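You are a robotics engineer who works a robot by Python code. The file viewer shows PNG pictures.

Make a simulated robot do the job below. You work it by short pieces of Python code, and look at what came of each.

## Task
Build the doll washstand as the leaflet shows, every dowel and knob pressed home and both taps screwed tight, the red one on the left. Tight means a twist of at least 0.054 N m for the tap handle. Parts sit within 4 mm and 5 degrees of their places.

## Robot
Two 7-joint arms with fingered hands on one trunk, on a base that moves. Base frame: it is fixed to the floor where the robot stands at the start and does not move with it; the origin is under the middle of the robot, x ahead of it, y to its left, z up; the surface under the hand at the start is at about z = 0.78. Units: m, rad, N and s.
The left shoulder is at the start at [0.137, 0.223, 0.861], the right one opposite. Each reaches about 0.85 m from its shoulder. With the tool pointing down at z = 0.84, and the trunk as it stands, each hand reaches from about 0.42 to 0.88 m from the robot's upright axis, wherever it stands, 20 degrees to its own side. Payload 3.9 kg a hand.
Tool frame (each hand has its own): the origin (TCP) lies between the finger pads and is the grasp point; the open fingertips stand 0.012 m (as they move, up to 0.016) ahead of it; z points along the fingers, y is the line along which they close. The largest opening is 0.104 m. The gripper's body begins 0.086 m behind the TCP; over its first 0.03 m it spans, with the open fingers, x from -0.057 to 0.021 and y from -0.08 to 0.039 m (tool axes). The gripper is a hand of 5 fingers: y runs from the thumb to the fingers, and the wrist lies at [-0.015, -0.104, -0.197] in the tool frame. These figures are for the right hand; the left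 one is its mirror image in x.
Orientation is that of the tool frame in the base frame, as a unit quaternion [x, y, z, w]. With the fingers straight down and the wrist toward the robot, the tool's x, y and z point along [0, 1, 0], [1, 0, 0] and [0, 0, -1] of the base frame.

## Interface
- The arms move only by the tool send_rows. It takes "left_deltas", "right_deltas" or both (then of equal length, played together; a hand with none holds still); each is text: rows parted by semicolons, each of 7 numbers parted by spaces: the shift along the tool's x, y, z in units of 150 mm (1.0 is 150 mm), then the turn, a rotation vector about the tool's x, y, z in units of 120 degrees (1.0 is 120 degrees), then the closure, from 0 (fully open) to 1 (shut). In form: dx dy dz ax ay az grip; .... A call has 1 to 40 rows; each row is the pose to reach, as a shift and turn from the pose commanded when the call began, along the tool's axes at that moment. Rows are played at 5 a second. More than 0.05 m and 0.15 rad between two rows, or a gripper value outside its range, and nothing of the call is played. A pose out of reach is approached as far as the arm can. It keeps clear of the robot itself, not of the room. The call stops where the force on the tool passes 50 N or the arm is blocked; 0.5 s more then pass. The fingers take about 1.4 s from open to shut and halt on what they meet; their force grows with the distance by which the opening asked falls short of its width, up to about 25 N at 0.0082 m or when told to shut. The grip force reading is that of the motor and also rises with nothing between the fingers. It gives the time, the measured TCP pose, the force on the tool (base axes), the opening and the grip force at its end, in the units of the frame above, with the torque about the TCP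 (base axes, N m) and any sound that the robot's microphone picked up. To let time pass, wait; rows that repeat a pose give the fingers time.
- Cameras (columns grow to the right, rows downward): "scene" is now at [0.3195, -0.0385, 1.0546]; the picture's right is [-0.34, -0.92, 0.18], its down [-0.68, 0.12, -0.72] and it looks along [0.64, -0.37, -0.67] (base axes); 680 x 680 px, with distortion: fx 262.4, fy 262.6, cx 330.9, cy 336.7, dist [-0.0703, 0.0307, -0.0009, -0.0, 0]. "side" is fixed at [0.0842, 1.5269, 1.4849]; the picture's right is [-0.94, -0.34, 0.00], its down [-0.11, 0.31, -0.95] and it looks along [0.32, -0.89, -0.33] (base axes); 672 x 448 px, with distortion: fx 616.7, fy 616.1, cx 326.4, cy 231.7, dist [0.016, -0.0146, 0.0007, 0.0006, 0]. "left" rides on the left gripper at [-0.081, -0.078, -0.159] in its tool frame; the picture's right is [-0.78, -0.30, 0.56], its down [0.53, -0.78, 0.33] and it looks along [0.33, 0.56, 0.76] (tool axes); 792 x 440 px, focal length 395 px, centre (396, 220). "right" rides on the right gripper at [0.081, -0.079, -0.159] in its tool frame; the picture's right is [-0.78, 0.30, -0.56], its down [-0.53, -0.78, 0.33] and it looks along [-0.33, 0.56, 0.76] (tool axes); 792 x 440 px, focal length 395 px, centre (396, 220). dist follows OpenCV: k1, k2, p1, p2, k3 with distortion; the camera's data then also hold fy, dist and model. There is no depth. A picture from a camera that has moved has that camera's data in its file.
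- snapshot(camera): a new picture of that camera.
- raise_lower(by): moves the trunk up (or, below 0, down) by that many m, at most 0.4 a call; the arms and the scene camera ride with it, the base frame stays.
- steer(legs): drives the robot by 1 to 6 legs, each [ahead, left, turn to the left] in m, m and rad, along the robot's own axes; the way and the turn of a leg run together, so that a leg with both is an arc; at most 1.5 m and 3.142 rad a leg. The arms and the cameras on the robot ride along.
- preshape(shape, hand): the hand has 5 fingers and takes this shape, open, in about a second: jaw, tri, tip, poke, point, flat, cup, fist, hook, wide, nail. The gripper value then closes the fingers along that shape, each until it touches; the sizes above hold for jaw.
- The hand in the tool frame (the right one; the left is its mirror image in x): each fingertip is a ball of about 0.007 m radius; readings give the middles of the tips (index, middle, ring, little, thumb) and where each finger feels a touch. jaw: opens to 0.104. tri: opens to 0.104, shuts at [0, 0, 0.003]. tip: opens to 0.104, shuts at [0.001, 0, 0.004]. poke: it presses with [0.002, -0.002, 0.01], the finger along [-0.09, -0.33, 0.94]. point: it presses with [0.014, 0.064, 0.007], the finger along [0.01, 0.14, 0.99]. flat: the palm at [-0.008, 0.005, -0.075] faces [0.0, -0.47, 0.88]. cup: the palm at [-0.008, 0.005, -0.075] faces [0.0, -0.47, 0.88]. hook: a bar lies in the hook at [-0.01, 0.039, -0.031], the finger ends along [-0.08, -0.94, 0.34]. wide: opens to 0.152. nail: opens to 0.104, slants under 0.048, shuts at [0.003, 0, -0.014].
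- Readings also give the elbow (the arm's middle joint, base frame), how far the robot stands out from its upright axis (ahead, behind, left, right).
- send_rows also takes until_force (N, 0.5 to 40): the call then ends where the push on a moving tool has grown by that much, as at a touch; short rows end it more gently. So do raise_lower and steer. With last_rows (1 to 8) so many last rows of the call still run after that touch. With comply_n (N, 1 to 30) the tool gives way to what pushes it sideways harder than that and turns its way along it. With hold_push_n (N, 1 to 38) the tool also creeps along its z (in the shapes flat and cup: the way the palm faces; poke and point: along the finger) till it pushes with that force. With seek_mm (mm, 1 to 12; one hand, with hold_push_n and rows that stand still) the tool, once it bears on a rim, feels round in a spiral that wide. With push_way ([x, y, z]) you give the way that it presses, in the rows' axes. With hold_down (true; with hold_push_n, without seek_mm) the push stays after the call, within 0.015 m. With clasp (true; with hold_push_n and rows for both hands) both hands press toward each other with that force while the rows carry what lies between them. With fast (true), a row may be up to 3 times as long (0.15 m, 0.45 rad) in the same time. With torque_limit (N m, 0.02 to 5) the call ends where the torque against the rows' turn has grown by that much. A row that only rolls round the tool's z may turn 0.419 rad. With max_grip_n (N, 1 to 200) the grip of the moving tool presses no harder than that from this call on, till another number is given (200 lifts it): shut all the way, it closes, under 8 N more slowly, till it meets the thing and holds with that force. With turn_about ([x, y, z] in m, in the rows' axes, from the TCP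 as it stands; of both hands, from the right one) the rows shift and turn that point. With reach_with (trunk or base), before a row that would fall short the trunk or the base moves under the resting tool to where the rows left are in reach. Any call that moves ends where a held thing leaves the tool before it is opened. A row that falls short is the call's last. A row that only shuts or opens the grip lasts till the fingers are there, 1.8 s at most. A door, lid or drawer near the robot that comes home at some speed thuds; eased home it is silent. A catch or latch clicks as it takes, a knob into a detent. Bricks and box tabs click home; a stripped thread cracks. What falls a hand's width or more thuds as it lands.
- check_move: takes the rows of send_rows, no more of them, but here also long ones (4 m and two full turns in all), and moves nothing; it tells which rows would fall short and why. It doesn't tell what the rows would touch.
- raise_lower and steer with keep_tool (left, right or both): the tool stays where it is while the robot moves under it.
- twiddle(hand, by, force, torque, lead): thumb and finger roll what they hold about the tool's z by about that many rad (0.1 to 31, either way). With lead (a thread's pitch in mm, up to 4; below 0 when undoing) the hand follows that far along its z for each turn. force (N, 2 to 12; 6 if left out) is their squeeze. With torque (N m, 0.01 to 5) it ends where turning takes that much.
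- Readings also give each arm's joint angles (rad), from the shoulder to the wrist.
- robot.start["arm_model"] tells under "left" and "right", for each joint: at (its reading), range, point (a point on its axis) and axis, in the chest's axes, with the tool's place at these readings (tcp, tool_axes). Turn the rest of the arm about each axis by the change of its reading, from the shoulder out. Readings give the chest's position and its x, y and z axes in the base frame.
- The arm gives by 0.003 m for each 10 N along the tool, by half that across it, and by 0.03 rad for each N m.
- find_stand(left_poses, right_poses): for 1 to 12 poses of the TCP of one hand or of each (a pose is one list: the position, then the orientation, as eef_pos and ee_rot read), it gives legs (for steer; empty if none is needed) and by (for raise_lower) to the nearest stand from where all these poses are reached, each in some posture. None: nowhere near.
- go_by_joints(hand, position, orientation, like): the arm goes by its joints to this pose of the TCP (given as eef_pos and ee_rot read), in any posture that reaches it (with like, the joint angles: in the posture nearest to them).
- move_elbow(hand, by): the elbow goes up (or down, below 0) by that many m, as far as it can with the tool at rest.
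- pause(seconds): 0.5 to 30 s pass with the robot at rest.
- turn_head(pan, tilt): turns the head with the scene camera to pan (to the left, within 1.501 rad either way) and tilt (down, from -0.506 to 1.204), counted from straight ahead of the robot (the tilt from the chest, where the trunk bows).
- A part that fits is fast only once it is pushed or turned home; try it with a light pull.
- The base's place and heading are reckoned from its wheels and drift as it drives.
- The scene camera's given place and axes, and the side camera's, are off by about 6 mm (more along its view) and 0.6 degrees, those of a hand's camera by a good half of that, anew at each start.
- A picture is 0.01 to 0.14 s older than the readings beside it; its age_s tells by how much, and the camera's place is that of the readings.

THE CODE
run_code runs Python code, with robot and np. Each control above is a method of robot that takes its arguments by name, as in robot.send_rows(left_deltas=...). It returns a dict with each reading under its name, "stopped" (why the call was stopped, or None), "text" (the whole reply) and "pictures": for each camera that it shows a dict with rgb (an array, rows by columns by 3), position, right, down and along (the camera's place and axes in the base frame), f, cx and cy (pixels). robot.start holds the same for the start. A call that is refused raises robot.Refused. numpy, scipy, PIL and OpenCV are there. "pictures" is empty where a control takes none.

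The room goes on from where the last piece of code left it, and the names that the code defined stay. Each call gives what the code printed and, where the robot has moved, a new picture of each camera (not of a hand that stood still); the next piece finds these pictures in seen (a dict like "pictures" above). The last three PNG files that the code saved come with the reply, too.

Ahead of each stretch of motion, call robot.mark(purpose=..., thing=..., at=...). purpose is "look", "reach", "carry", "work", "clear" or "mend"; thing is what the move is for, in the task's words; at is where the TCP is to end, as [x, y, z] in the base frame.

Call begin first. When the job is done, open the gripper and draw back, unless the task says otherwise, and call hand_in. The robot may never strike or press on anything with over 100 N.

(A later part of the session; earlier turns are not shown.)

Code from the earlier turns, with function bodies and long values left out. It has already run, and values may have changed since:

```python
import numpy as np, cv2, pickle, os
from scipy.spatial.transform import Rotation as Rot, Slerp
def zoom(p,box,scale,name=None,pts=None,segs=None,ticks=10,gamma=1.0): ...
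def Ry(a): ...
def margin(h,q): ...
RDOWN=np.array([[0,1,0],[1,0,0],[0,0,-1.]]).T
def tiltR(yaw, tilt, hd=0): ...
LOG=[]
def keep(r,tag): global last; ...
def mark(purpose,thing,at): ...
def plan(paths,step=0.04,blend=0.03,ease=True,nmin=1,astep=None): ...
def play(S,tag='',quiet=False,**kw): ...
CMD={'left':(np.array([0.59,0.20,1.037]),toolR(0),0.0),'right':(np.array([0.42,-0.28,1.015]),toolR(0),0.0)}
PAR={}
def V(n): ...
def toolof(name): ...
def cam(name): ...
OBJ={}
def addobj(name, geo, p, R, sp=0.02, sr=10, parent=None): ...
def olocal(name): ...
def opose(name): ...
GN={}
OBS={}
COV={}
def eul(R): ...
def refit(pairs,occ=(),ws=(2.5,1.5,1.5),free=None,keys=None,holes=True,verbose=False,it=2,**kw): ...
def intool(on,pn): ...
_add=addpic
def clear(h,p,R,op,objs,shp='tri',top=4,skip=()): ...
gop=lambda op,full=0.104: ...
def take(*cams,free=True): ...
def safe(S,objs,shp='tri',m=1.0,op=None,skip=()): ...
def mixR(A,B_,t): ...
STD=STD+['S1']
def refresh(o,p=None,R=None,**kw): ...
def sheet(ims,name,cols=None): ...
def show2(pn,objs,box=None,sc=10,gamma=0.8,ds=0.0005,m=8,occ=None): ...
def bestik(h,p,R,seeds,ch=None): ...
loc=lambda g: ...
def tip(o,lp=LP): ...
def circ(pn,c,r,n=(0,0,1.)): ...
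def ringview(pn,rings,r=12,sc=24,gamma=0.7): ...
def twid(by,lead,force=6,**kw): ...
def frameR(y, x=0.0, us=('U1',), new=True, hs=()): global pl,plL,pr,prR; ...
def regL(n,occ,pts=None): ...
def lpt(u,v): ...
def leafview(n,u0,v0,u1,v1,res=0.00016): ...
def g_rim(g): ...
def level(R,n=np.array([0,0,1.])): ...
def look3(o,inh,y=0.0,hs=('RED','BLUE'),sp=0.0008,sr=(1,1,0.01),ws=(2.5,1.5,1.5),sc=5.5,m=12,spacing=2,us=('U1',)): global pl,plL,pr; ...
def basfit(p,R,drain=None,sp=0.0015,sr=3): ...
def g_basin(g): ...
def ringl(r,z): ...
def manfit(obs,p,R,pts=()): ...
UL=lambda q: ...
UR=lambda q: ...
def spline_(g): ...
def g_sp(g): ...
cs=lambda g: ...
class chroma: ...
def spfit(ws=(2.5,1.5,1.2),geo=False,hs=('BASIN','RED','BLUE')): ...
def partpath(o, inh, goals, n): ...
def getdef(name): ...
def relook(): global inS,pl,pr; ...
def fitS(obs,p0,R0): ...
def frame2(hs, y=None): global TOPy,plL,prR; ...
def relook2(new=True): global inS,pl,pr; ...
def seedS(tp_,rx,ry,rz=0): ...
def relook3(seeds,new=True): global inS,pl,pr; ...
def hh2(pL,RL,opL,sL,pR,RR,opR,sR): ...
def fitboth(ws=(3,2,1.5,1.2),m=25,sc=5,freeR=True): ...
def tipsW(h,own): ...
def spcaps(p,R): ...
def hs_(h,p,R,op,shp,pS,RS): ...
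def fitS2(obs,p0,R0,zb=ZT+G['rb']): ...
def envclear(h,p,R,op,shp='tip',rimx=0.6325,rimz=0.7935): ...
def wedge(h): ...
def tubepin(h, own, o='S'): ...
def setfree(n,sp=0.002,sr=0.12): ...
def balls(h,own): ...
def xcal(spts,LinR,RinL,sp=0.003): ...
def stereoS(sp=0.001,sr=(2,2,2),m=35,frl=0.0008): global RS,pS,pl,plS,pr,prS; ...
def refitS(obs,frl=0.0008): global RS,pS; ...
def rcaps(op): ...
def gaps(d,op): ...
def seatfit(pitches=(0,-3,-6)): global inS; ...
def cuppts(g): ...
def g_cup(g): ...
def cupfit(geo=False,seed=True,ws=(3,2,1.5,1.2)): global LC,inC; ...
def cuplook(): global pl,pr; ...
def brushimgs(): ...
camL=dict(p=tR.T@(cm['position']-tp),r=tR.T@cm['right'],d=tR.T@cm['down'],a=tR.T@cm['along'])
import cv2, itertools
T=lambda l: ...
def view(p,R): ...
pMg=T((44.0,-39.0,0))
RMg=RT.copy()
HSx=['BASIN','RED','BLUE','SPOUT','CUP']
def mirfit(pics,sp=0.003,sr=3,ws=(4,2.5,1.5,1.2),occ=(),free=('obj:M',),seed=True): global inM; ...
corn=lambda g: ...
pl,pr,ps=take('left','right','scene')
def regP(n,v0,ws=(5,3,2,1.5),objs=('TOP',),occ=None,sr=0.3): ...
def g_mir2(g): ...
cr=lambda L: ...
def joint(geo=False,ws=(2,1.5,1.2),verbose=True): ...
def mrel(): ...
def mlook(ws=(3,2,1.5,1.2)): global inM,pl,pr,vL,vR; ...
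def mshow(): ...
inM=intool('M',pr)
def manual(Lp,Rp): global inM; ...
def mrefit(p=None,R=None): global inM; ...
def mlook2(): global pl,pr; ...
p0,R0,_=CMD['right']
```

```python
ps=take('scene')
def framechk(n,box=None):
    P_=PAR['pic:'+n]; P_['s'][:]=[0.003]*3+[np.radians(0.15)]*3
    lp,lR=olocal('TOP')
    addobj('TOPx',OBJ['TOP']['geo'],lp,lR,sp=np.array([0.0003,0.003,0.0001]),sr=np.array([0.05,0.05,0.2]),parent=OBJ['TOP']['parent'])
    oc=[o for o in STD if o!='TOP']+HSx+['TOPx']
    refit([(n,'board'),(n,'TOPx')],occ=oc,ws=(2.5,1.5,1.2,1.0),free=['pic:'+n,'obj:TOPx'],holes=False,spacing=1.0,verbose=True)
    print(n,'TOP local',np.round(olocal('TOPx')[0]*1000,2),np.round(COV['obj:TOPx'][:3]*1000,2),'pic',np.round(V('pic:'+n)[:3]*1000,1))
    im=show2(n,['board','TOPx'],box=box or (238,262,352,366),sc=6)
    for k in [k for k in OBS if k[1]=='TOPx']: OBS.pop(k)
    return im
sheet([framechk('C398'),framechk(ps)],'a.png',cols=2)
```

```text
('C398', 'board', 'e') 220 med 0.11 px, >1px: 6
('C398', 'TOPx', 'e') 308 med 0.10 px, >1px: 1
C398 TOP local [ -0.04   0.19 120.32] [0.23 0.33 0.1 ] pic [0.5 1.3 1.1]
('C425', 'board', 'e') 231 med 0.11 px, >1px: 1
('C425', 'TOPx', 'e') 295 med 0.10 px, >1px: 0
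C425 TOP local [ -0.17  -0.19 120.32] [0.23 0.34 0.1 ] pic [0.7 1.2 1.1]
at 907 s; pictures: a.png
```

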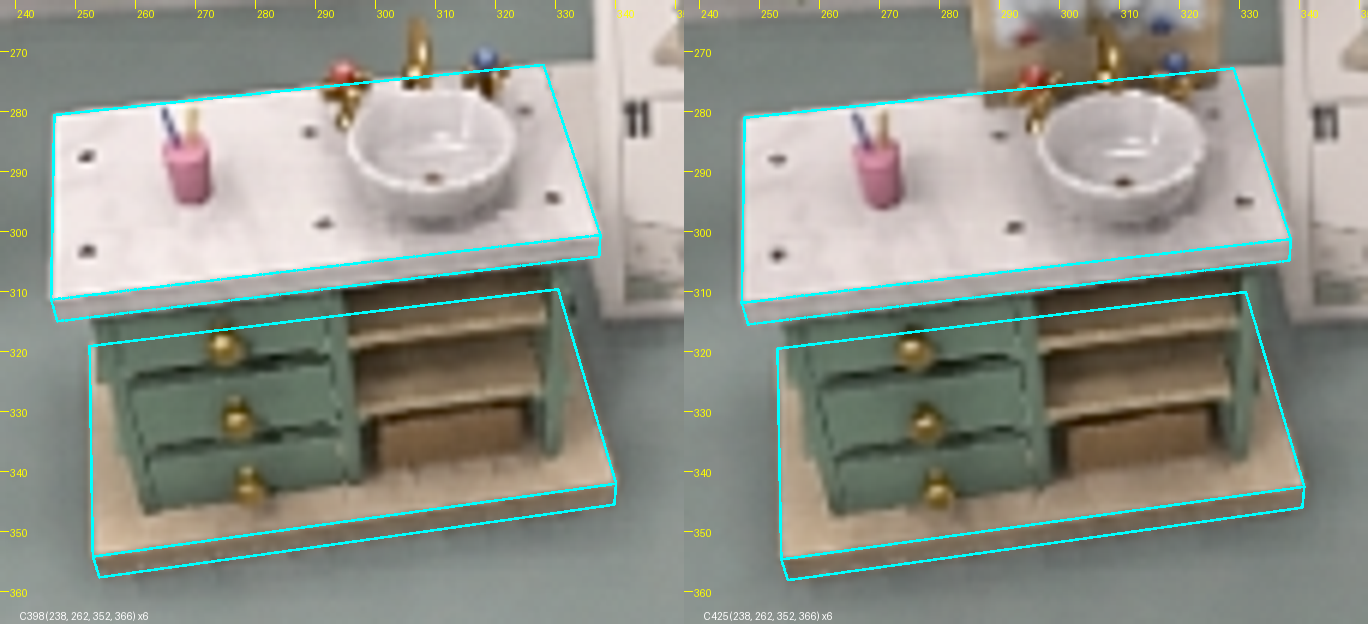

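```python
p0,R0,_=CMD['right']; p1=p0+np.array([-0.0006,0,-0.0035])
mark('clear','mirror',p1)
r=play({'right':[(p1,R0,1.0),(p1,R0,gop(0.034))]},'miropen')
print(last['right_fingertips'])
mlook2()
show2(pl,['M'],box=(320,20,570,240),sc=4.5).save('b.png')
```

```text
t=908.7 stopped=None
  right [ 0.6581 -0.0396  1.0109] yaw -10.08 z [-0.0005 -0.0384 -0.9993] F [-0.   0.1  0.1] M [ 0.03  0.   -0.01] open 0.0353 gf 0.1 
     q [1.745, 0.169, -1.114, 1.237, 0.805, -1.749, 1.005] elb [ 0.393 -0.253  1.086]
  | right joints allow a turn about the tool's z of: [1.047, -1.745]
  meas-cmd right [ 0.2 -1.5  0.5] [0. 0. 0.]
[[0.0077, 0.0254, 0.0037], [-0.0093, 0.0237, 0.0048], [-0.0253, -0.0076, -0.0548], [-0.0355, -0.0089, -0.0623], [0.0004, -0.026, 0.0024]]
M [656.9 -39.1 915.5] rpy [-0.64  0.38  3.05] sd [0.07 0.18 0.15] [0.12 0.1  0.06]
L426 [2.81 2.36 0.42] [-0.46  0.1   0.05]
R427 [3.5  1.42 0.81] [0.02 0.15 0.11]
tips - holes (top frame, mm) [[-0.44, -1.01, -6.63], [-0.33, -0.81, -6.13]] rpy [-0.47  0.31  0.1 ] origin [-0.34 -0.84  1.62]
in tool [ 1.4481 -4.6812 95.7479] [ 1.53  0.25 13.08]
at 909 s; pictures: scene, right, side, b.png
```

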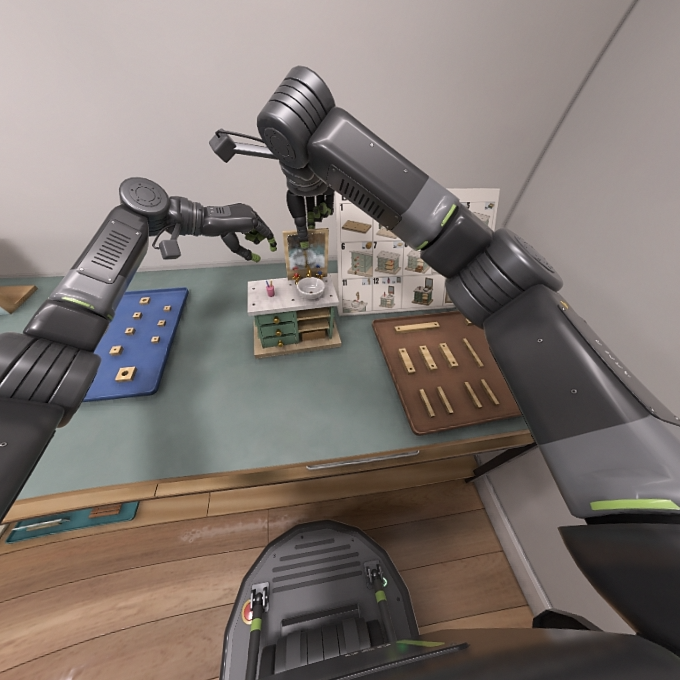

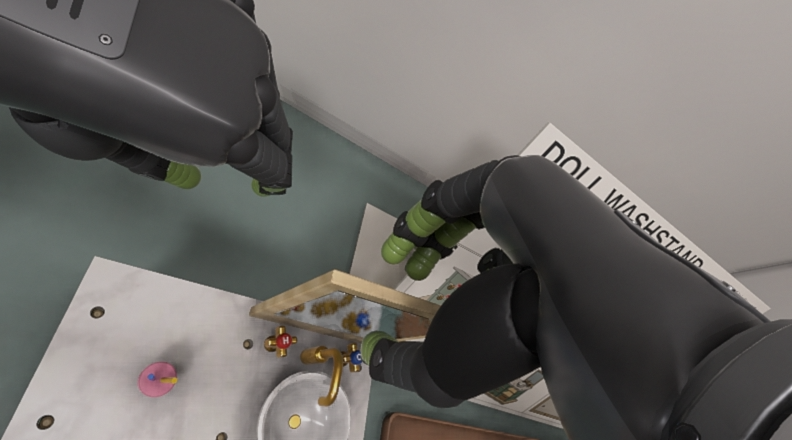

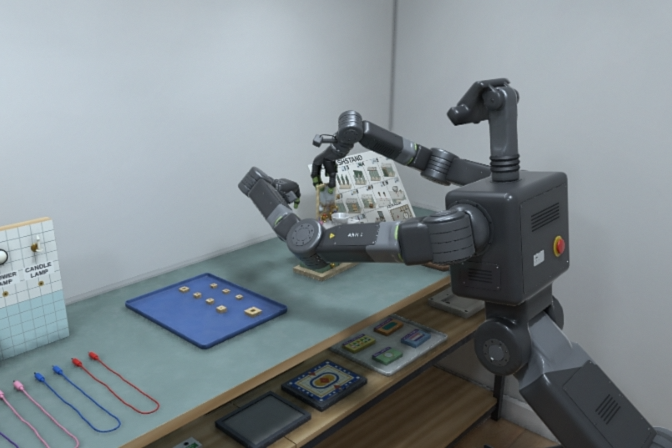

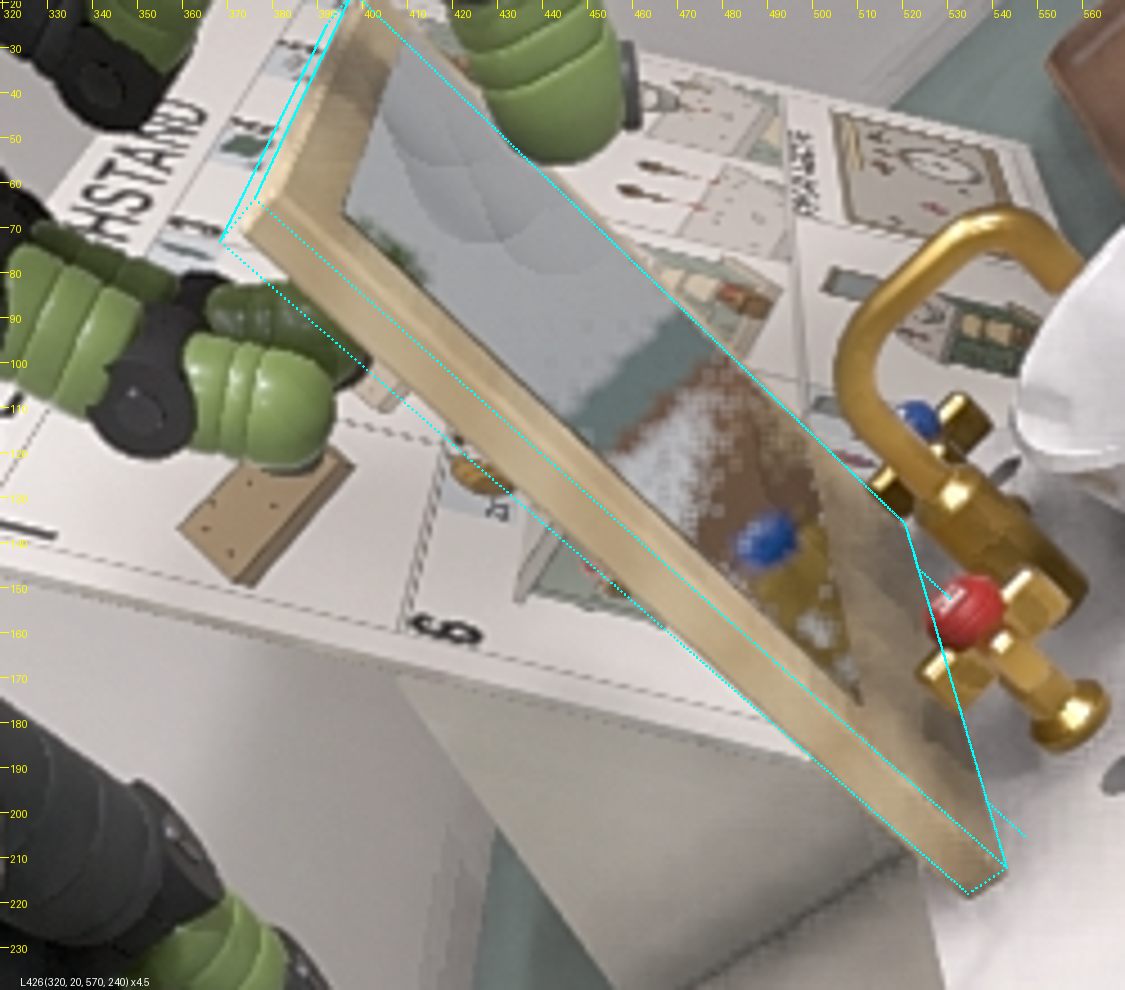

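```python
mrefit(pMg+[0,0,0.0008],RMg@Ry(-1.0))
show2(pl,['M'],box=(320,0,570,240),sc=4.5).save('b.png'); show2(pr,['M'],box=(228,240,448,385),sc=5.5).save('a.png')
```

```text
M [657. -38. 915.] rpy [-0.26 -0.93  3.06] sd [0.06 0.14 0.16] [0.11 0.09 0.05]
L426 [2.74 2.44 0.53] [-0.48  0.05  0.08]
R427 [3.49 1.72 0.71] [-0.14  0.12  0.08]
tips - holes (top frame, mm) [[-0.11, 0.15, -6.93], [-0.0, 0.35, -6.82]] rpy [-0.1 -1.   0.1] origin [-0.2   0.26  1.12]
in tool [ 2.5313 -4.8135 96.1011] [ 2.21 -0.97 13.08]
at 909 s; pictures: b.png, a.png
```

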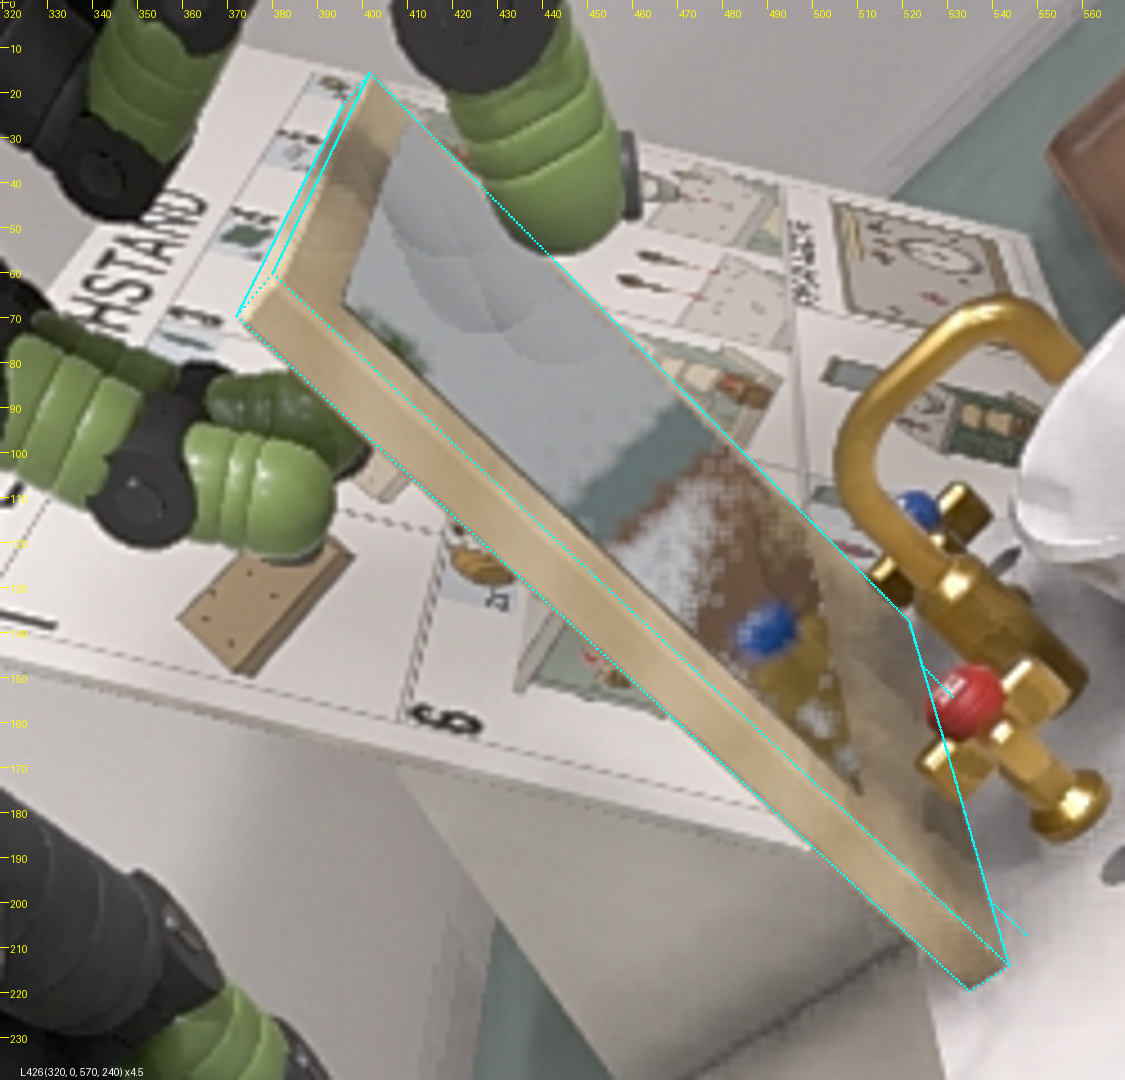

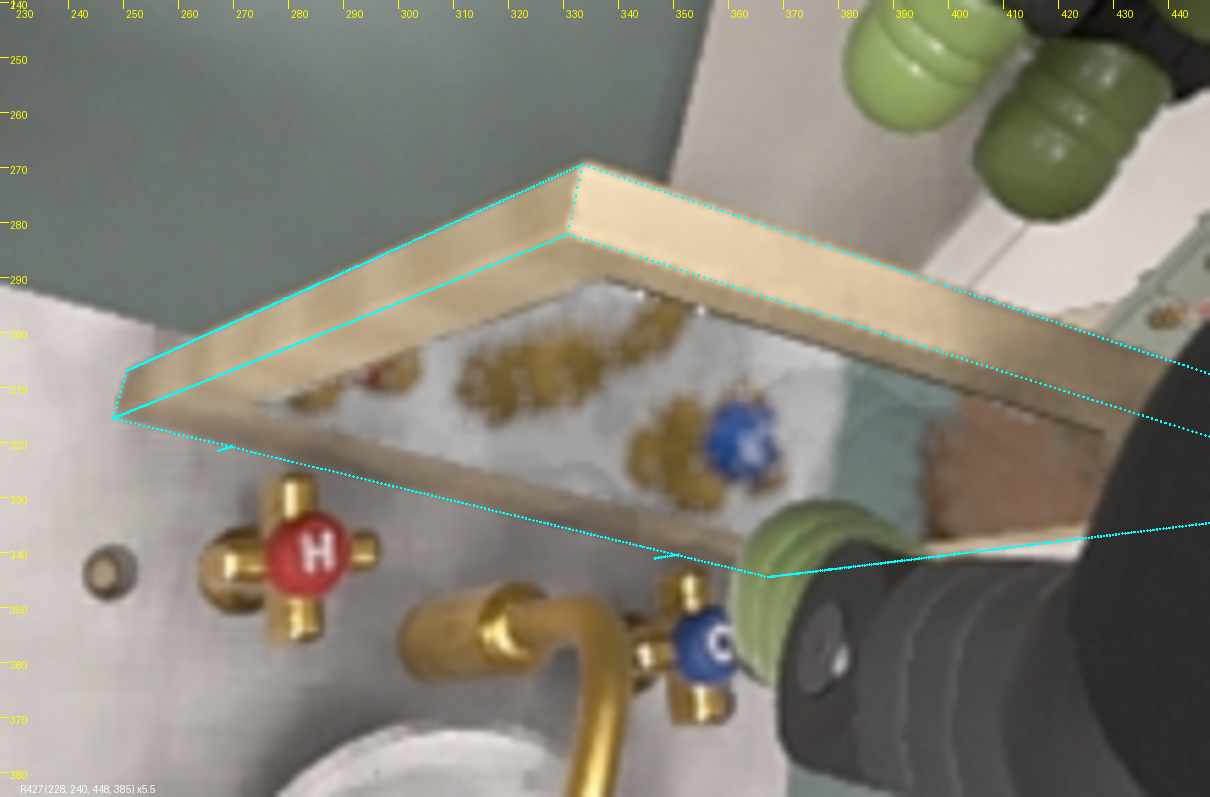

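```python
pM,RM=opose('M'); pT_,RT_=opose('TOP')
addobj('MIR','mir2',RT_.T@(pM-pT_),RT_.T@RM,parent='TOP'); HSx=['BASIN','RED','BLUE','SPOUT','CUP','MIR']
tp,tR=toolof(pr); cm=cam(pr)
camR=dict(p=tR.T@(cm['position']-tp),r=tR.T@cm['right'],d=tR.T@cm['down'],a=tR.T@cm['along'])
poly=np.array([(395,185),(490,145),(545,148),(792,315),(792,440),(325,440),(330,395),(410,345),(435,290),(395,235)])
MK={}
for h in('left','right'):
    m=np.zeros((440,792),np.uint8); P_=poly.copy()
    if h=='left': P_[:,0]=792-P_[:,0]
    cv2.fillPoly(m,[P_],1); MK[h]=m
pB,RB=opose('board'); B=lambda l:pB+np.asarray(l,float)/1000@RB.T
kp=B([(x,y,z) for x in(-55,50) for y in(-92,0,92) for z in(0,60,120)]+[(44,4,232),(44,-82,232)])
def view2(h,p,R,kp):
    C_=camL if h=='left' else camR
    c=p+R@C_['p']; X=kp-c; z=X@(R@C_['a']); u=396+395*(X@(R@C_['r']))/z; v=220+395*(X@(R@C_['d']))/z
    ok=(z>0)&(u>4)&(u<788)&(v>4)&(v<436); ok[ok]=MK[h][v[ok].astype(int),u[ok].astype(int)]==0
    d=c-B((0,0,60)); return ok,np.linalg.norm(d),np.degrees(np.arctan2(d@RB[:,1],-d@RB[:,0])),np.degrees(np.arcsin(d[2]/np.linalg.norm(d))),c
out={}
for h,sg,azr in(('right',-1,(-35,-5)),('left',1,(60,95))):
    res=[]; p0,R0,_=CMD[h]; q0=np.array(last[h+'_joint angles'])
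    for yaw in (range(-20,61,10) if h=='right' else range(-100,-29,10)):
      for tilt in (15,30,45,60):
        for hd in ((-20,0,20,40,60) if h=='right' else (-90,-70,-50,-30)):
          R=tiltR(yaw,tilt,hd)
          for x in (np.arange(0.44,0.621,0.03) if h=='right' else np.arange(0.62,0.801,0.03)):
            for y in (np.arange(-0.28,-0.05,0.03) if h=='right' else np.arange(0.15,0.301,0.03)):
              for z in (0.87,0.90,0.93):
                p=np.array([x,y,z]); ok,d,az,el,c=view2(h,p,R,kp)
                if not(azr[0]<az<azr[1] and el<30 and ok[:18].sum()>=16): continue
                ang=np.degrees(np.linalg.norm(Rot.from_matrix(R@R0.T).as_rotvec()))
                res.append((ok.sum()-d*25-ang*0.02-el*0.05,yaw,tilt,hd,p,d,az,el,ang,ok.astype(int)))
    res.sort(key=lambda t:-t[0]); print(h,len(res)); n=0; out[h]=[]
    for t in res[:700]:
        R=tiltR(*t[1:4]); shp=last[h+'_shape']; cl=clear(h,t[4],R,0.104,['TOP','board','U1','U3','MIR','K1','K3'],shp,top=1)[0]
        if cl[0]<70: continue
        ec=min(envclear(h,t[4],R,0.104,shp))
        if ec[0]<45: continue
        q,e,pts=bestik(h,t[4],R,[q0]); m=margin(h,q).min()
        if e>1e-3 or m<0.1 or pts[3][2]<0.87: continue
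        out[h].append(t); print(round(t[0],2),t[1:4],t[4],'d %.3f az %.0f el %.0f ang %.0f'%t[5:9],''.join(map(str,t[9])),cl,ec,'m %.2f'%m,np.round(pts[3],2)); n+=1
        if n>5: break
```

```text
right 2268
8.89 (40, 60, 20) [ 0.5  -0.19  0.9 ] d 0.372 az -30 el 6 ang 77 11111111111111111111 (77.0, 'TOP', 'i1') (61.6, 'table', 'thumb') m 0.23 [ 0.12 -0.53  0.99]
8.87 (10, 60, 40) [ 0.5  -0.16  0.9 ] d 0.360 az -26 el 17 ang 64 11111111111111111111 (70.4, 'TOP', 'i1') (65.4, 'table', 'thumb') m 0.18 [ 0.12 -0.51  0.93]
8.84 (0, 60, 40) [ 0.5  -0.16  0.9 ] d 0.357 az -25 el 20 ang 62 11111111111111111111 (74.7, 'TOP', 'i1') (70.5, 'table', 'thumb') m 0.14 [ 0.13 -0.51  0.93]
8.52 (20, 45, 40) [ 0.5  -0.19  0.9 ] d 0.376 az -31 el 20 ang 55 11111111111111111111 (78.9, 'TOP', 'i1') (69.8, 'table', 'thumb') m 0.19 [ 0.12 -0.53  0.99]
8.49 (20, 60, 40) [ 0.5  -0.19  0.9 ] d 0.380 az -32 el 13 ang 67 11111111111111111111 (91.5, 'TOP', 'i1') (61.6, 'table', 'thumb') m 0.26 [ 0.09 -0.51  0.92]
8.49 (30, 60, 20) [ 0.47 -0.19  0.9 ] d 0.390 az -26 el 7 ang 71 11111111111111111111 (100.2, 'TOP', 'i1') (59.3, 'table', 'thumb') m 0.11 [ 0.11 -0.54  1.  ]
left 2868
9.96 (-90, 60, -50) [0.65 0.21 0.9 ] d 0.366 az 78 el 5 ang 33 11111111111111111111 (71.2, 'TOP', 'i1') (70.5, 'table', 'thumb') m 0.69 [0.28 0.4  0.88]
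9.9 (-90, 60, -70) [0.65 0.18 0.93] d 0.356 az 81 el 11 ang 32 11111111111111111111 (74.4, 'TOP', 'i1') (91.6, 'table', 'thumb') m 0.51 [0.32 0.37 0.91]
9.85 (-70, 45, -50) [0.62 0.21 0.9 ] d 0.364 az 68 el 14 ang 18 11111111111111111111 (70.3, 'TOP', 'i1') (69.8, 'table', 'thumb') m 0.88 [0.24 0.44 0.88]
9.84 (-50, 45, -50) [0.62 0.18 0.93] d 0.332 az 61 el 24 ang 32 11111111111111111111 (70.1, 'TOP', 'i1') (97.3, 'table', 'thumb') m 0.82 [0.23 0.46 0.9 ]
9.75 (-80, 60, -70) [0.62 0.18 0.93] d 0.360 az 73 el 13 ang 31 11111111111111111111 (78.3, 'TOP', 'i1') (89.3, 'table', 'thumb') m 0.67 [0.28 0.39 0.87]
9.69 (-70, 45, -70) [0.68 0.21 0.9 ] d 0.363 az 82 el 17 ang 20 11111111111111111111 (80.3, 'TOP', 'i1') (67.3, 'table', 'thumb') m 0.69 [0.32 0.39 0.93]
at 909 s; pictures: none, as the robot has not moved
```

```python
pR0,RR0,gR0=CMD['right']; pL0,RL0,gL0=CMD['left']
pRe,RRe=np.array([0.50,-0.19,0.91]),tiltR(20,45,40)
pLe,RLe=np.array([0.67,0.215,0.915]),tiltR(-80,45,-60)
print(view2('left',pLe,RLe,kp)[:4],view2('right',pRe,RRe,kp)[:4])
paths={'right':[(pR0+[0,0,0.05],RR0,gop(0.045)),(np.array([0.575,-0.125,1.045]),mixR(RR0,RRe,0.35),gop(0.08)),(pRe,RRe,0.0)],
       'left':[(np.array([0.705,0.13,0.95]),mixR(RL0,RLe,0.4),gop(0.05)),(pLe,RLe,0.0)]}
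S=plan(paths,step=0.025,blend=0.015)
ok=safe(S,STD+HSx,{'left':'tip','right':'tri'})
print([min(envclear('right',p_,R_,0.104,'tri')) for p_,R_,_ in S['right'][::3]])
print([np.round(p_,3).tolist() for p_,_,_ in S['right'][:7]])
```

```text
(array([ True,  True,  True,  True,  True,  True,  True,  True,  True,  True,  True,  True,  True,  True,  True,  True,  True,  True,  True,  True]), np.float64(0.373534492427395), np.float64(80.49485956342214), np.float64(16.08291348416031)) (array([ True,  True,  True,  True,  True,  True,  True,  True,  True,  True,  True,  True,  True,  True,  True,  True,  True,  True,  True,  True]), np.float64(0.3794150634988092), np.float64(-31.280462720431082), np.float64(21.308794658717922))
right clear [(11.2, 'MIR', 'thumb', 0), (11.5, 'MIR', 'thumb', 1), (12.1, 'MIR', 'thumb', 2)]
left clear [(44.5, 'MIR', 'i3', 0), (45.0, 'TOP', 'thumb', 7), (45.1, 'TOP', 'thumb', 8)]
right 18 rows; sim err 0.0002 margin 0.15 elbow zmin 0.98 q end [ 0.53  1.33 -0.63  2.34  0.05 -0.43  1.47] elb [ 0.12 -0.53  0.99]
left 18 rows; sim err 0.0002 margin 0.68 elbow zmin 0.93 q end [ 1.15  0.58 -0.47  0.96  2.06 -1.32 -1.52] elb [0.31 0.4  0.93]
every row is in reach
[(228.8, 'table', 'thumb'), (153.1, 'leaf', 'l3'), (133.2, 'leaf', 'm1'), (150.4, 'leaf', 'm1'), (146.6, 'table', 'thumb'), (94.7, 'table', 'thumb')]
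[[0.658, -0.038, 1.021], [0.658, -0.038, 1.04], [0.655, -0.041, 1.059], [0.639, -0.057, 1.057], [0.623, -0.075, 1.054], [0.607, -0.092, 1.051], [0.59, -0.109, 1.048]]
at 909 s; pictures: scene, side
```

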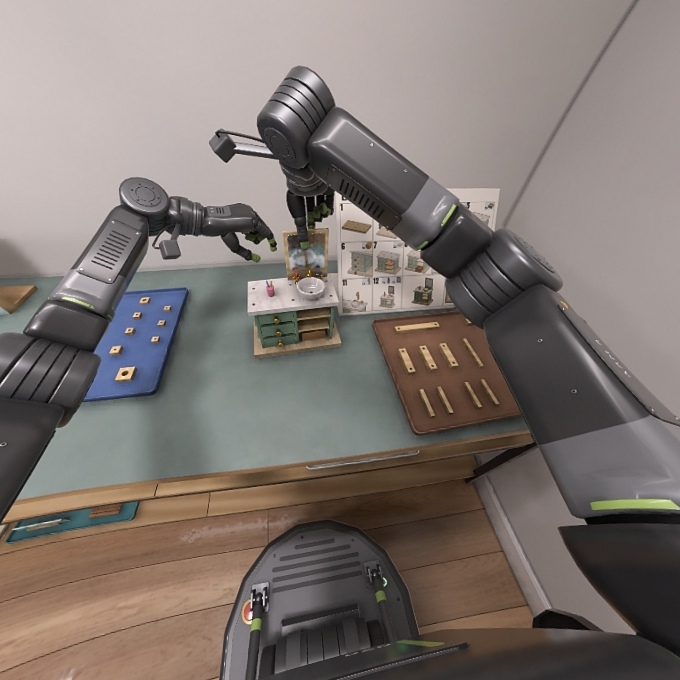

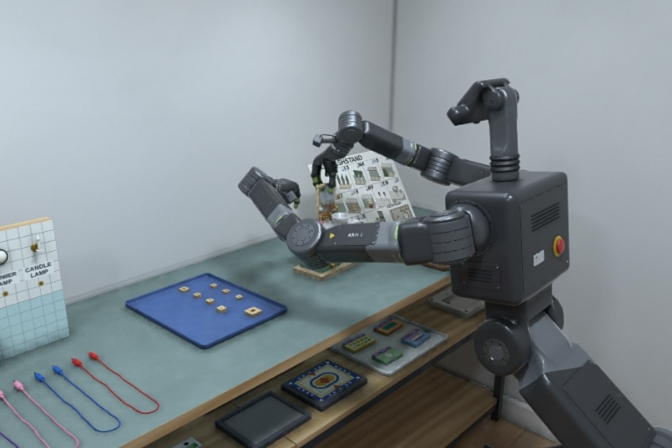

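```python
paths['right'][0]=(pR0+[0,0,0.058],RR0,gop(0.045)); paths['right'][1]=(np.array([0.575,-0.125,1.052]),mixR(RR0,RRe,0.35),gop(0.08))
S=plan(paths,step=0.025,blend=0.015)
if safe(S,STD+HSx,{'left':'tip','right':'tri'}):
    mark('clear','mirror',pRe)
    r=play(S,'drawback')
    pl,pr,ps=take('left','right','scene')
```

```text
right clear [(11.1, 'MIR', 'thumb', 0), (11.4, 'MIR', 'thumb', 1), (11.9, 'MIR', 'thumb', 2)]
left clear [(44.5, 'MIR', 'i3', 0), (45.0, 'TOP', 'thumb', 7), (45.1, 'TOP', 'thumb', 8)]
right 18 rows; sim err 0.0002 margin 0.15 elbow zmin 0.98 q end [ 0.52  1.32 -0.62  2.34  0.06 -0.43  1.46] elb [ 0.12 -0.53  0.98]
left 18 rows; sim err 0.0002 margin 0.68 elbow zmin 0.93 q end [ 1.15  0.58 -0.47  0.96  2.06 -1.32 -1.52] elb [0.31 0.4  0.93]
every row is in reach
t=913.5 stopped=None
  right [ 0.5004 -0.1906  0.9105] yaw 13.03 z [ 0.5403  0.4519 -0.7098] F [ 0.1  1.6 -0.1] M [-0.01 -0.    0.02] open 0.1019 gf 0.0 
     q [0.651, 1.36, -0.773, 2.335, -0.023, -0.424, 1.573] elb [ 0.123 -0.536  1.002]
  left [0.6723 0.2149 0.9136] yaw -87.09 z [ 0.3508 -0.6132 -0.7077] F [-0.6 -0.1 -0.3] M [-0.01  0.01  0.03] open 0.0984 gf 0.1 
     q [1.152, 0.579, -0.473, 0.941, 2.061, -1.328, -1.525] elb [0.312 0.401 0.933]
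  | left joints allow a turn about the tool's z of: [0.698, -0.873]
  | right joints allow a turn about the tool's z of: [2.094, -5.236]
  meas-cmd right [ 0.4 -0.6  0.5] [-0.26  0.07  0.06]
  meas-cmd left [ 2.3 -0.1 -1.4] [-0.06  0.19 -0.03]
Traceback (most recent call last):
  File "code530", line 6, in <module>
    pl,pr,ps=take('left','right','scene')
             ~~~~^^^^^^^^^^^^^^^^^^^^^^^^
  File "code33", line 11, in take
    addpic(n,pic,c,tl); out.append(n)
    ~~~~~~^^^^^^^^^^^^
  File "code37", line 29, in addpic
    _add(name,pic,cam,tool,**kw); lin=(pic['rgb'].astype(np.float32)/255)**2.2
    ~~~~^^^^^^^^^^^^^^^^^^^^^^^^
TypeError: 'dict' object is not callable
at 914 s; pictures: scene, right, left, side
```

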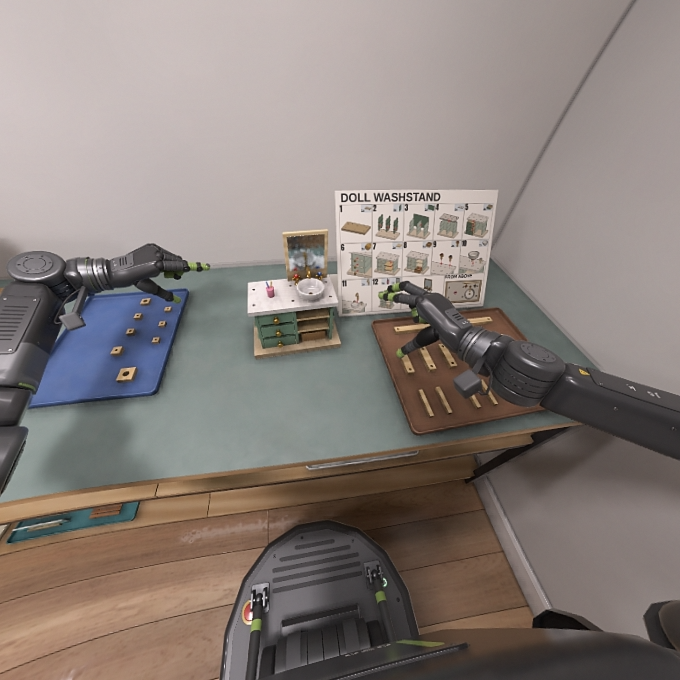

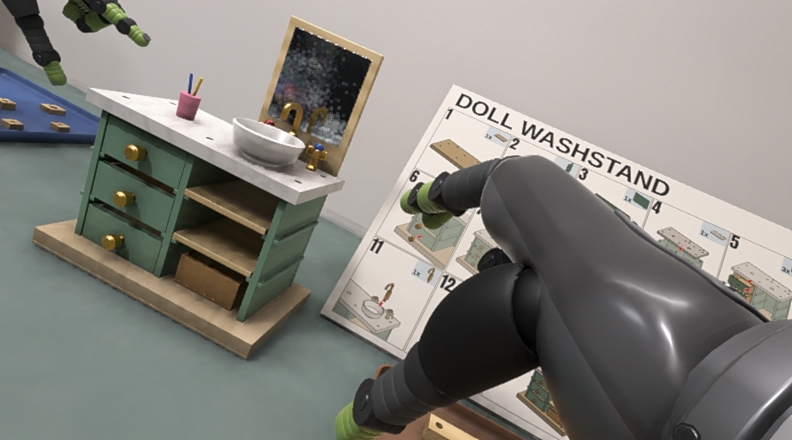

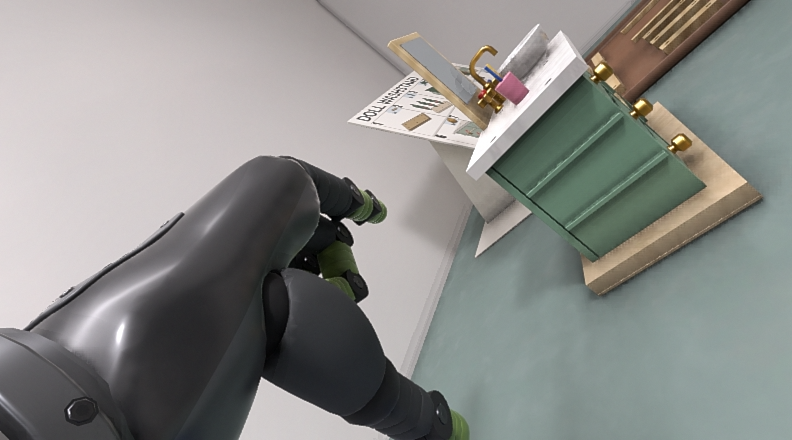

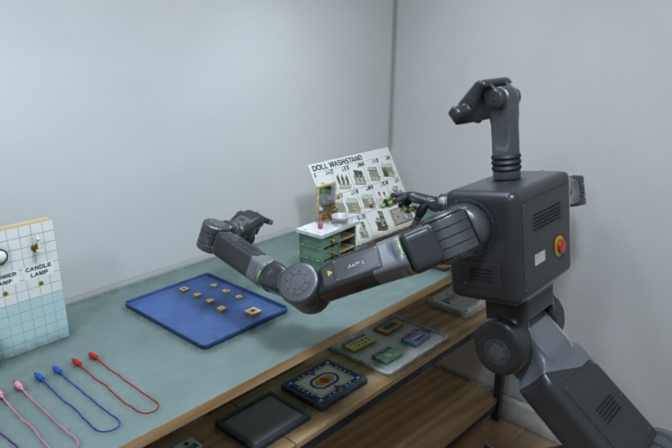

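```python
for n in ['MK','camR','out','poly','B','kp','res','T','camL']:
    d=getdef(n)
    print(n,[(f,s[:200]) for f,s in d])
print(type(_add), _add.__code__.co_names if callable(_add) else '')
```

```text
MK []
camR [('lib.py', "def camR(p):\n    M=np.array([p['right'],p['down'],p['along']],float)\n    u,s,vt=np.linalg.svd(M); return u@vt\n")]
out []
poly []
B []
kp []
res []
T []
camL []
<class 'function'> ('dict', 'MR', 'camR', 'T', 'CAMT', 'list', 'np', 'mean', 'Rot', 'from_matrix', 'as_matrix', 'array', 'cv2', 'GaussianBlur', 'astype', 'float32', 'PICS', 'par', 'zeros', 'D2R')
at 914 s; pictures: none, as the robot has not moved
```

```python
camRt=camR; exec(getdef('camR')[-1][1],globals())
pl,pr,ps=take('left','right','scene'); print(pl,pr,ps)
ALL=STD+HSx+[o for o in OBJ if o.lower().startswith('bas') and o!='BASIN']
print([o for o in OBJ]); 
for o in STD+HSx:
    lp,lR=olocal(o); print(o,OBJ[o]['parent'],OBJ[o]['geo'],np.round(lp*1000,1),np.round(eul(lR),1))
zoom(cam(pr),(20,5,400,370),3.3,ticks=20,gamma=0.8).save('a.png'); zoom(cam(pl),(375,15,775,305),3.3,ticks=20,gamma=0.8).save('b.png')
```

```text
L429 R430 C431
['board0', 'board', 'u1', 'u2', 'u3', 'bk', 'h', 'U1', 'U2', 'board_1', 'U3', 'board_2', 'BK', 'tp', 'board_3', 's2', 's1', 'bs', 'mr', 'tp2', 's2b', 'board_4', 'TOP', 'd1', 'd2', 'd3', 'p_k1', 'p_k2', 'p_k3', 'p_red', 'p_blue', 'p_redbase', 'p_bluebase', 'p_cuptop', 'p_brushY', 'p_brushB', 'p_spcyl', 'p_spbend', 'p_spbend2', 'p_spnoz', 'p_drain', 'D1', 'ds', 'hA', 'hB', 'D2', 'd1b', 'D3', 'Hk1', 'Kk1', 'Hk2', 'Kk2', 'Hk3', 'Kk3', 'BKv', 'K1', 'K2', 'K3', 's2c', 'S2', 'board_5', 'S1', 'hr0', 'tr0', 'HR', 'TR', 'HB', 'TB', 'T1', 'RED', 'T2', 'BLUE', 'BA', 'RIM', 'BAa', 'BAb', 'BAc', 'BASIN', 'HS_', 'SP', 'S', 'SPOUT', 'CUP0', 'C', 'MG', 'CUP', 'M',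 'TOPx', 'MIR']
U1 board up [  0.2 -77.9   0.3] [-0.6  0.1 -0.1]
U2 board up [ 0.2 -0.   0.5] [-0.7  0.2 -0.1]
U3 board up [-0.1 78.2  0.2] [-0.8  0.  -0.2]
BK board back [44.   0.   0.3] [0. 0. 0.]
TOP board top [ -0.4   0.7 120.3] [-0.2  0.1 -0.1]
D1 board dr [-38.5  39.7   0.3] [0. 0. 0.]
D2 board dr [-39.   38.7  38.5] [0. 0. 0.]
D3 board dr [-39.   39.1  76.6] [-0.1 -0.  -0.1]
board None board [611.7  -2.2 793.5] [ 0.  -0.   3.1]
K1 board knob [-38.5  39.7  14.9] [  -0.2   89.7 -179.8]
K2 board knob [-38.7  38.2  52.8] [  0.8  88.8 179.2]
solution.py:74: UserWarning: Gimbal lock detected. Setting third angle to zero since it is not possible to uniquely determine all angles.
K3 board knob [-38.7  39.   91.4] [180.  90.   0.]
S2 board shelf [  1.2 -39.   42.2] [0. 0. 0.]
S1 board shelf [  0.8 -39.1  80.2] [-0.  -0.2 -0. ]
BASIN TOP basin [-12.9 -39.1  -0. ] [-0.2  0.6 -3. ]
RED TOP tap [ 28.  -14.1   0.4] [ -0.5   0.9 -70.8]
BLUE TOP tap [ 27.8 -64.2   0.5] [ -0.5   0.4 -69.2]
SPOUT TOP sp [ 24.8 -39.    0. ] [ 0.2 -0.1 -0.2]
CUP TOP cupg [-1.7 42.3  0.1] [ -0.3  -0.2 -90.1]
MIR TOP mir2 [ 43.8 -38.7   1.1] [-0.1 -1.   0.1]
at 917 s; pictures: a.png, b.png
```

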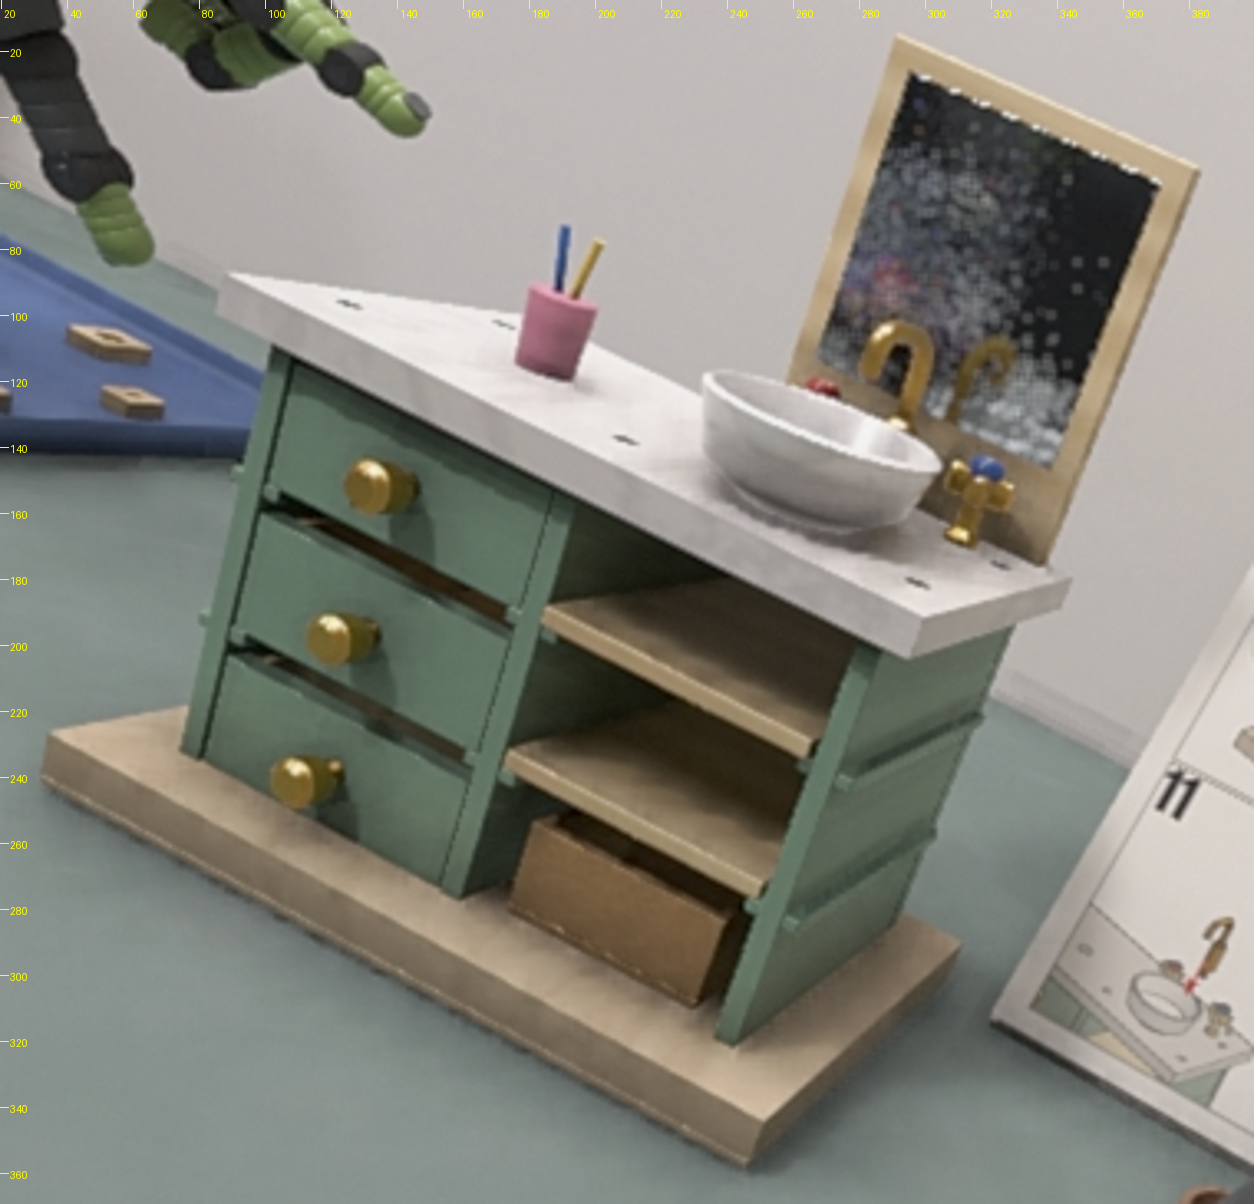

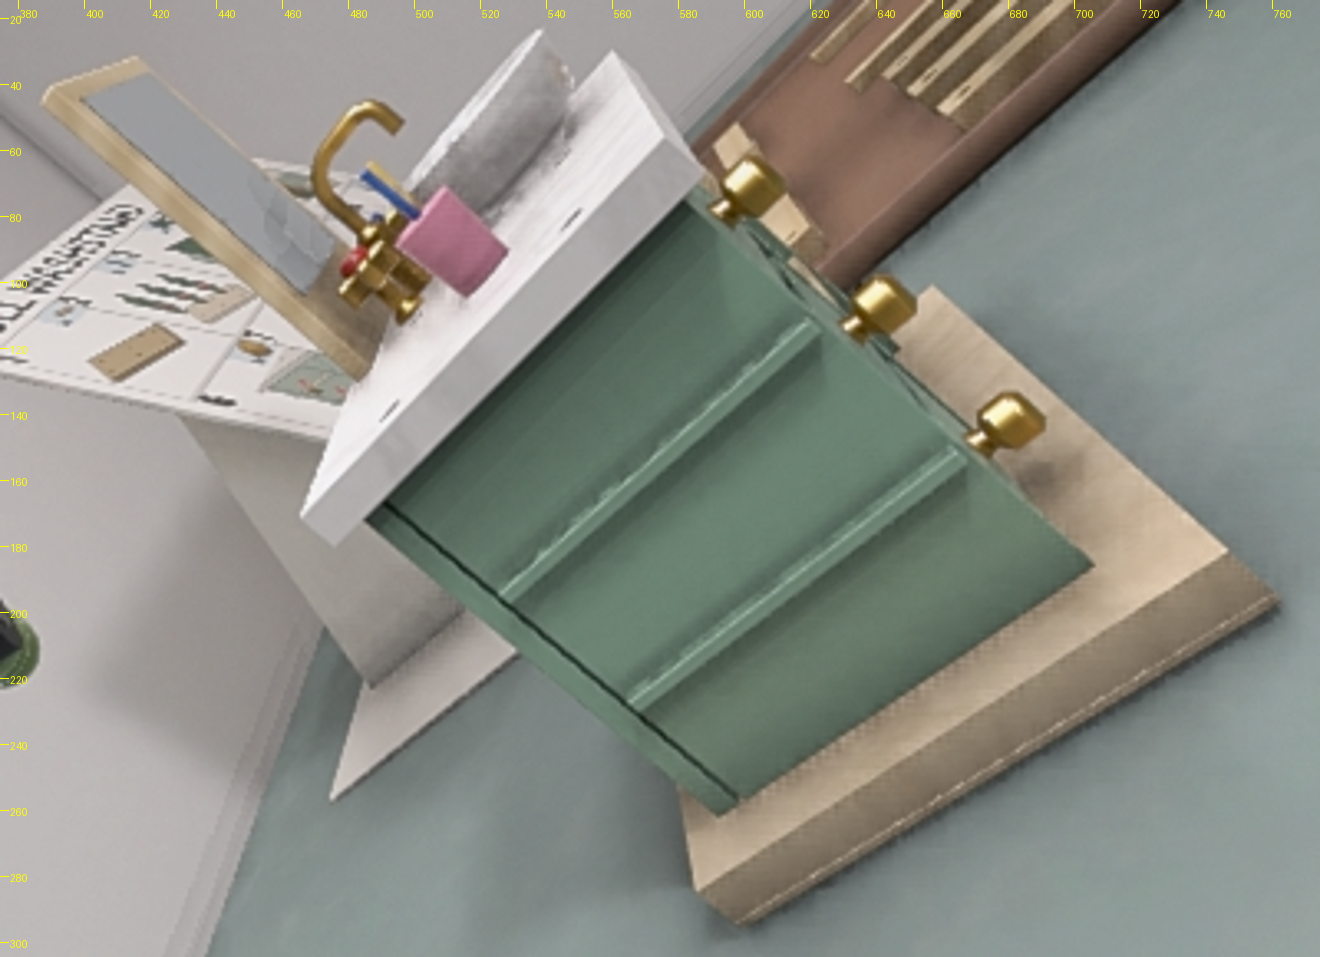

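```python
def regB(n,v0):
    P_=PAR['pic:'+n]; P_['v'][:]=v0; P_['m'][:]=v0; P_['s'][:]=[0.004]*3+[np.radians(0.25)]*3
    lp,lR=olocal('TOP')
    addobj('TOPx',OBJ['TOP']['geo'],lp,lR,sp=np.array([0.001,0.003,0.001]),sr=np.array([0.2,0.2,0.3]),parent='board')
    oc=[o for o in STD if o!='TOP']+HSx+['TOPx']
    refit([(n,'board'),(n,'TOPx')],occ=oc,ws=(5,3,2),free=['pic:'+n],holes=False,spacing=2)
    refit([(n,'board'),(n,'TOPx')],occ=oc,ws=(1.5,1.2),free=['pic:'+n,'obj:TOPx'],holes=False,spacing=2,verbose=True)
    print(n,'TOP local',np.round(olocal('TOPx')[0]*1000,2),np.round(eul(olocal('TOPx')[1]),2),np.round(COV['obj:TOPx'][:3]*1000,2),'pic',np.round(V('pic:'+n)[:3]*1000,1))
    for k in [k for k in OBS if k[1]=='TOPx']: OBS.pop(k)
regB(pr,np.array([0.001,0.001,0.001,0,0,0])); regB(pl,np.array([0.002,0.002,0,0,0,0]))
show2(pr,STD+HSx,box=(20,5,400,370),sc=3.3).save('a.png'); show2(pl,STD+HSx,box=(375,15,775,305),sc=3.3).save('b.png')
```

```text
('R430', 'board', 'e') 355 med 0.10 px, >1px: 0
('R430', 'TOPx', 'e') 363 med 0.17 px, >1px: 2
R430 TOP local [ -0.55   0.02 120.28] [-0.08  0.1  -0.3 ] [0.46 0.26 0.25] pic [ 0.9 -0.4  1. ]
('L429', 'board', 'e') 351 med 0.11 px, >1px: 6
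('L429', 'TOPx', 'e') 218 med 0.23 px, >1px: 0
L429 TOP local [  0.47   0.42 120.36] [-0.06  0.17 -0.13] [0.16 0.61 0.23] pic [ 2.5  2.6 -0.3]
at 917 s; pictures: a.png, b.png
```

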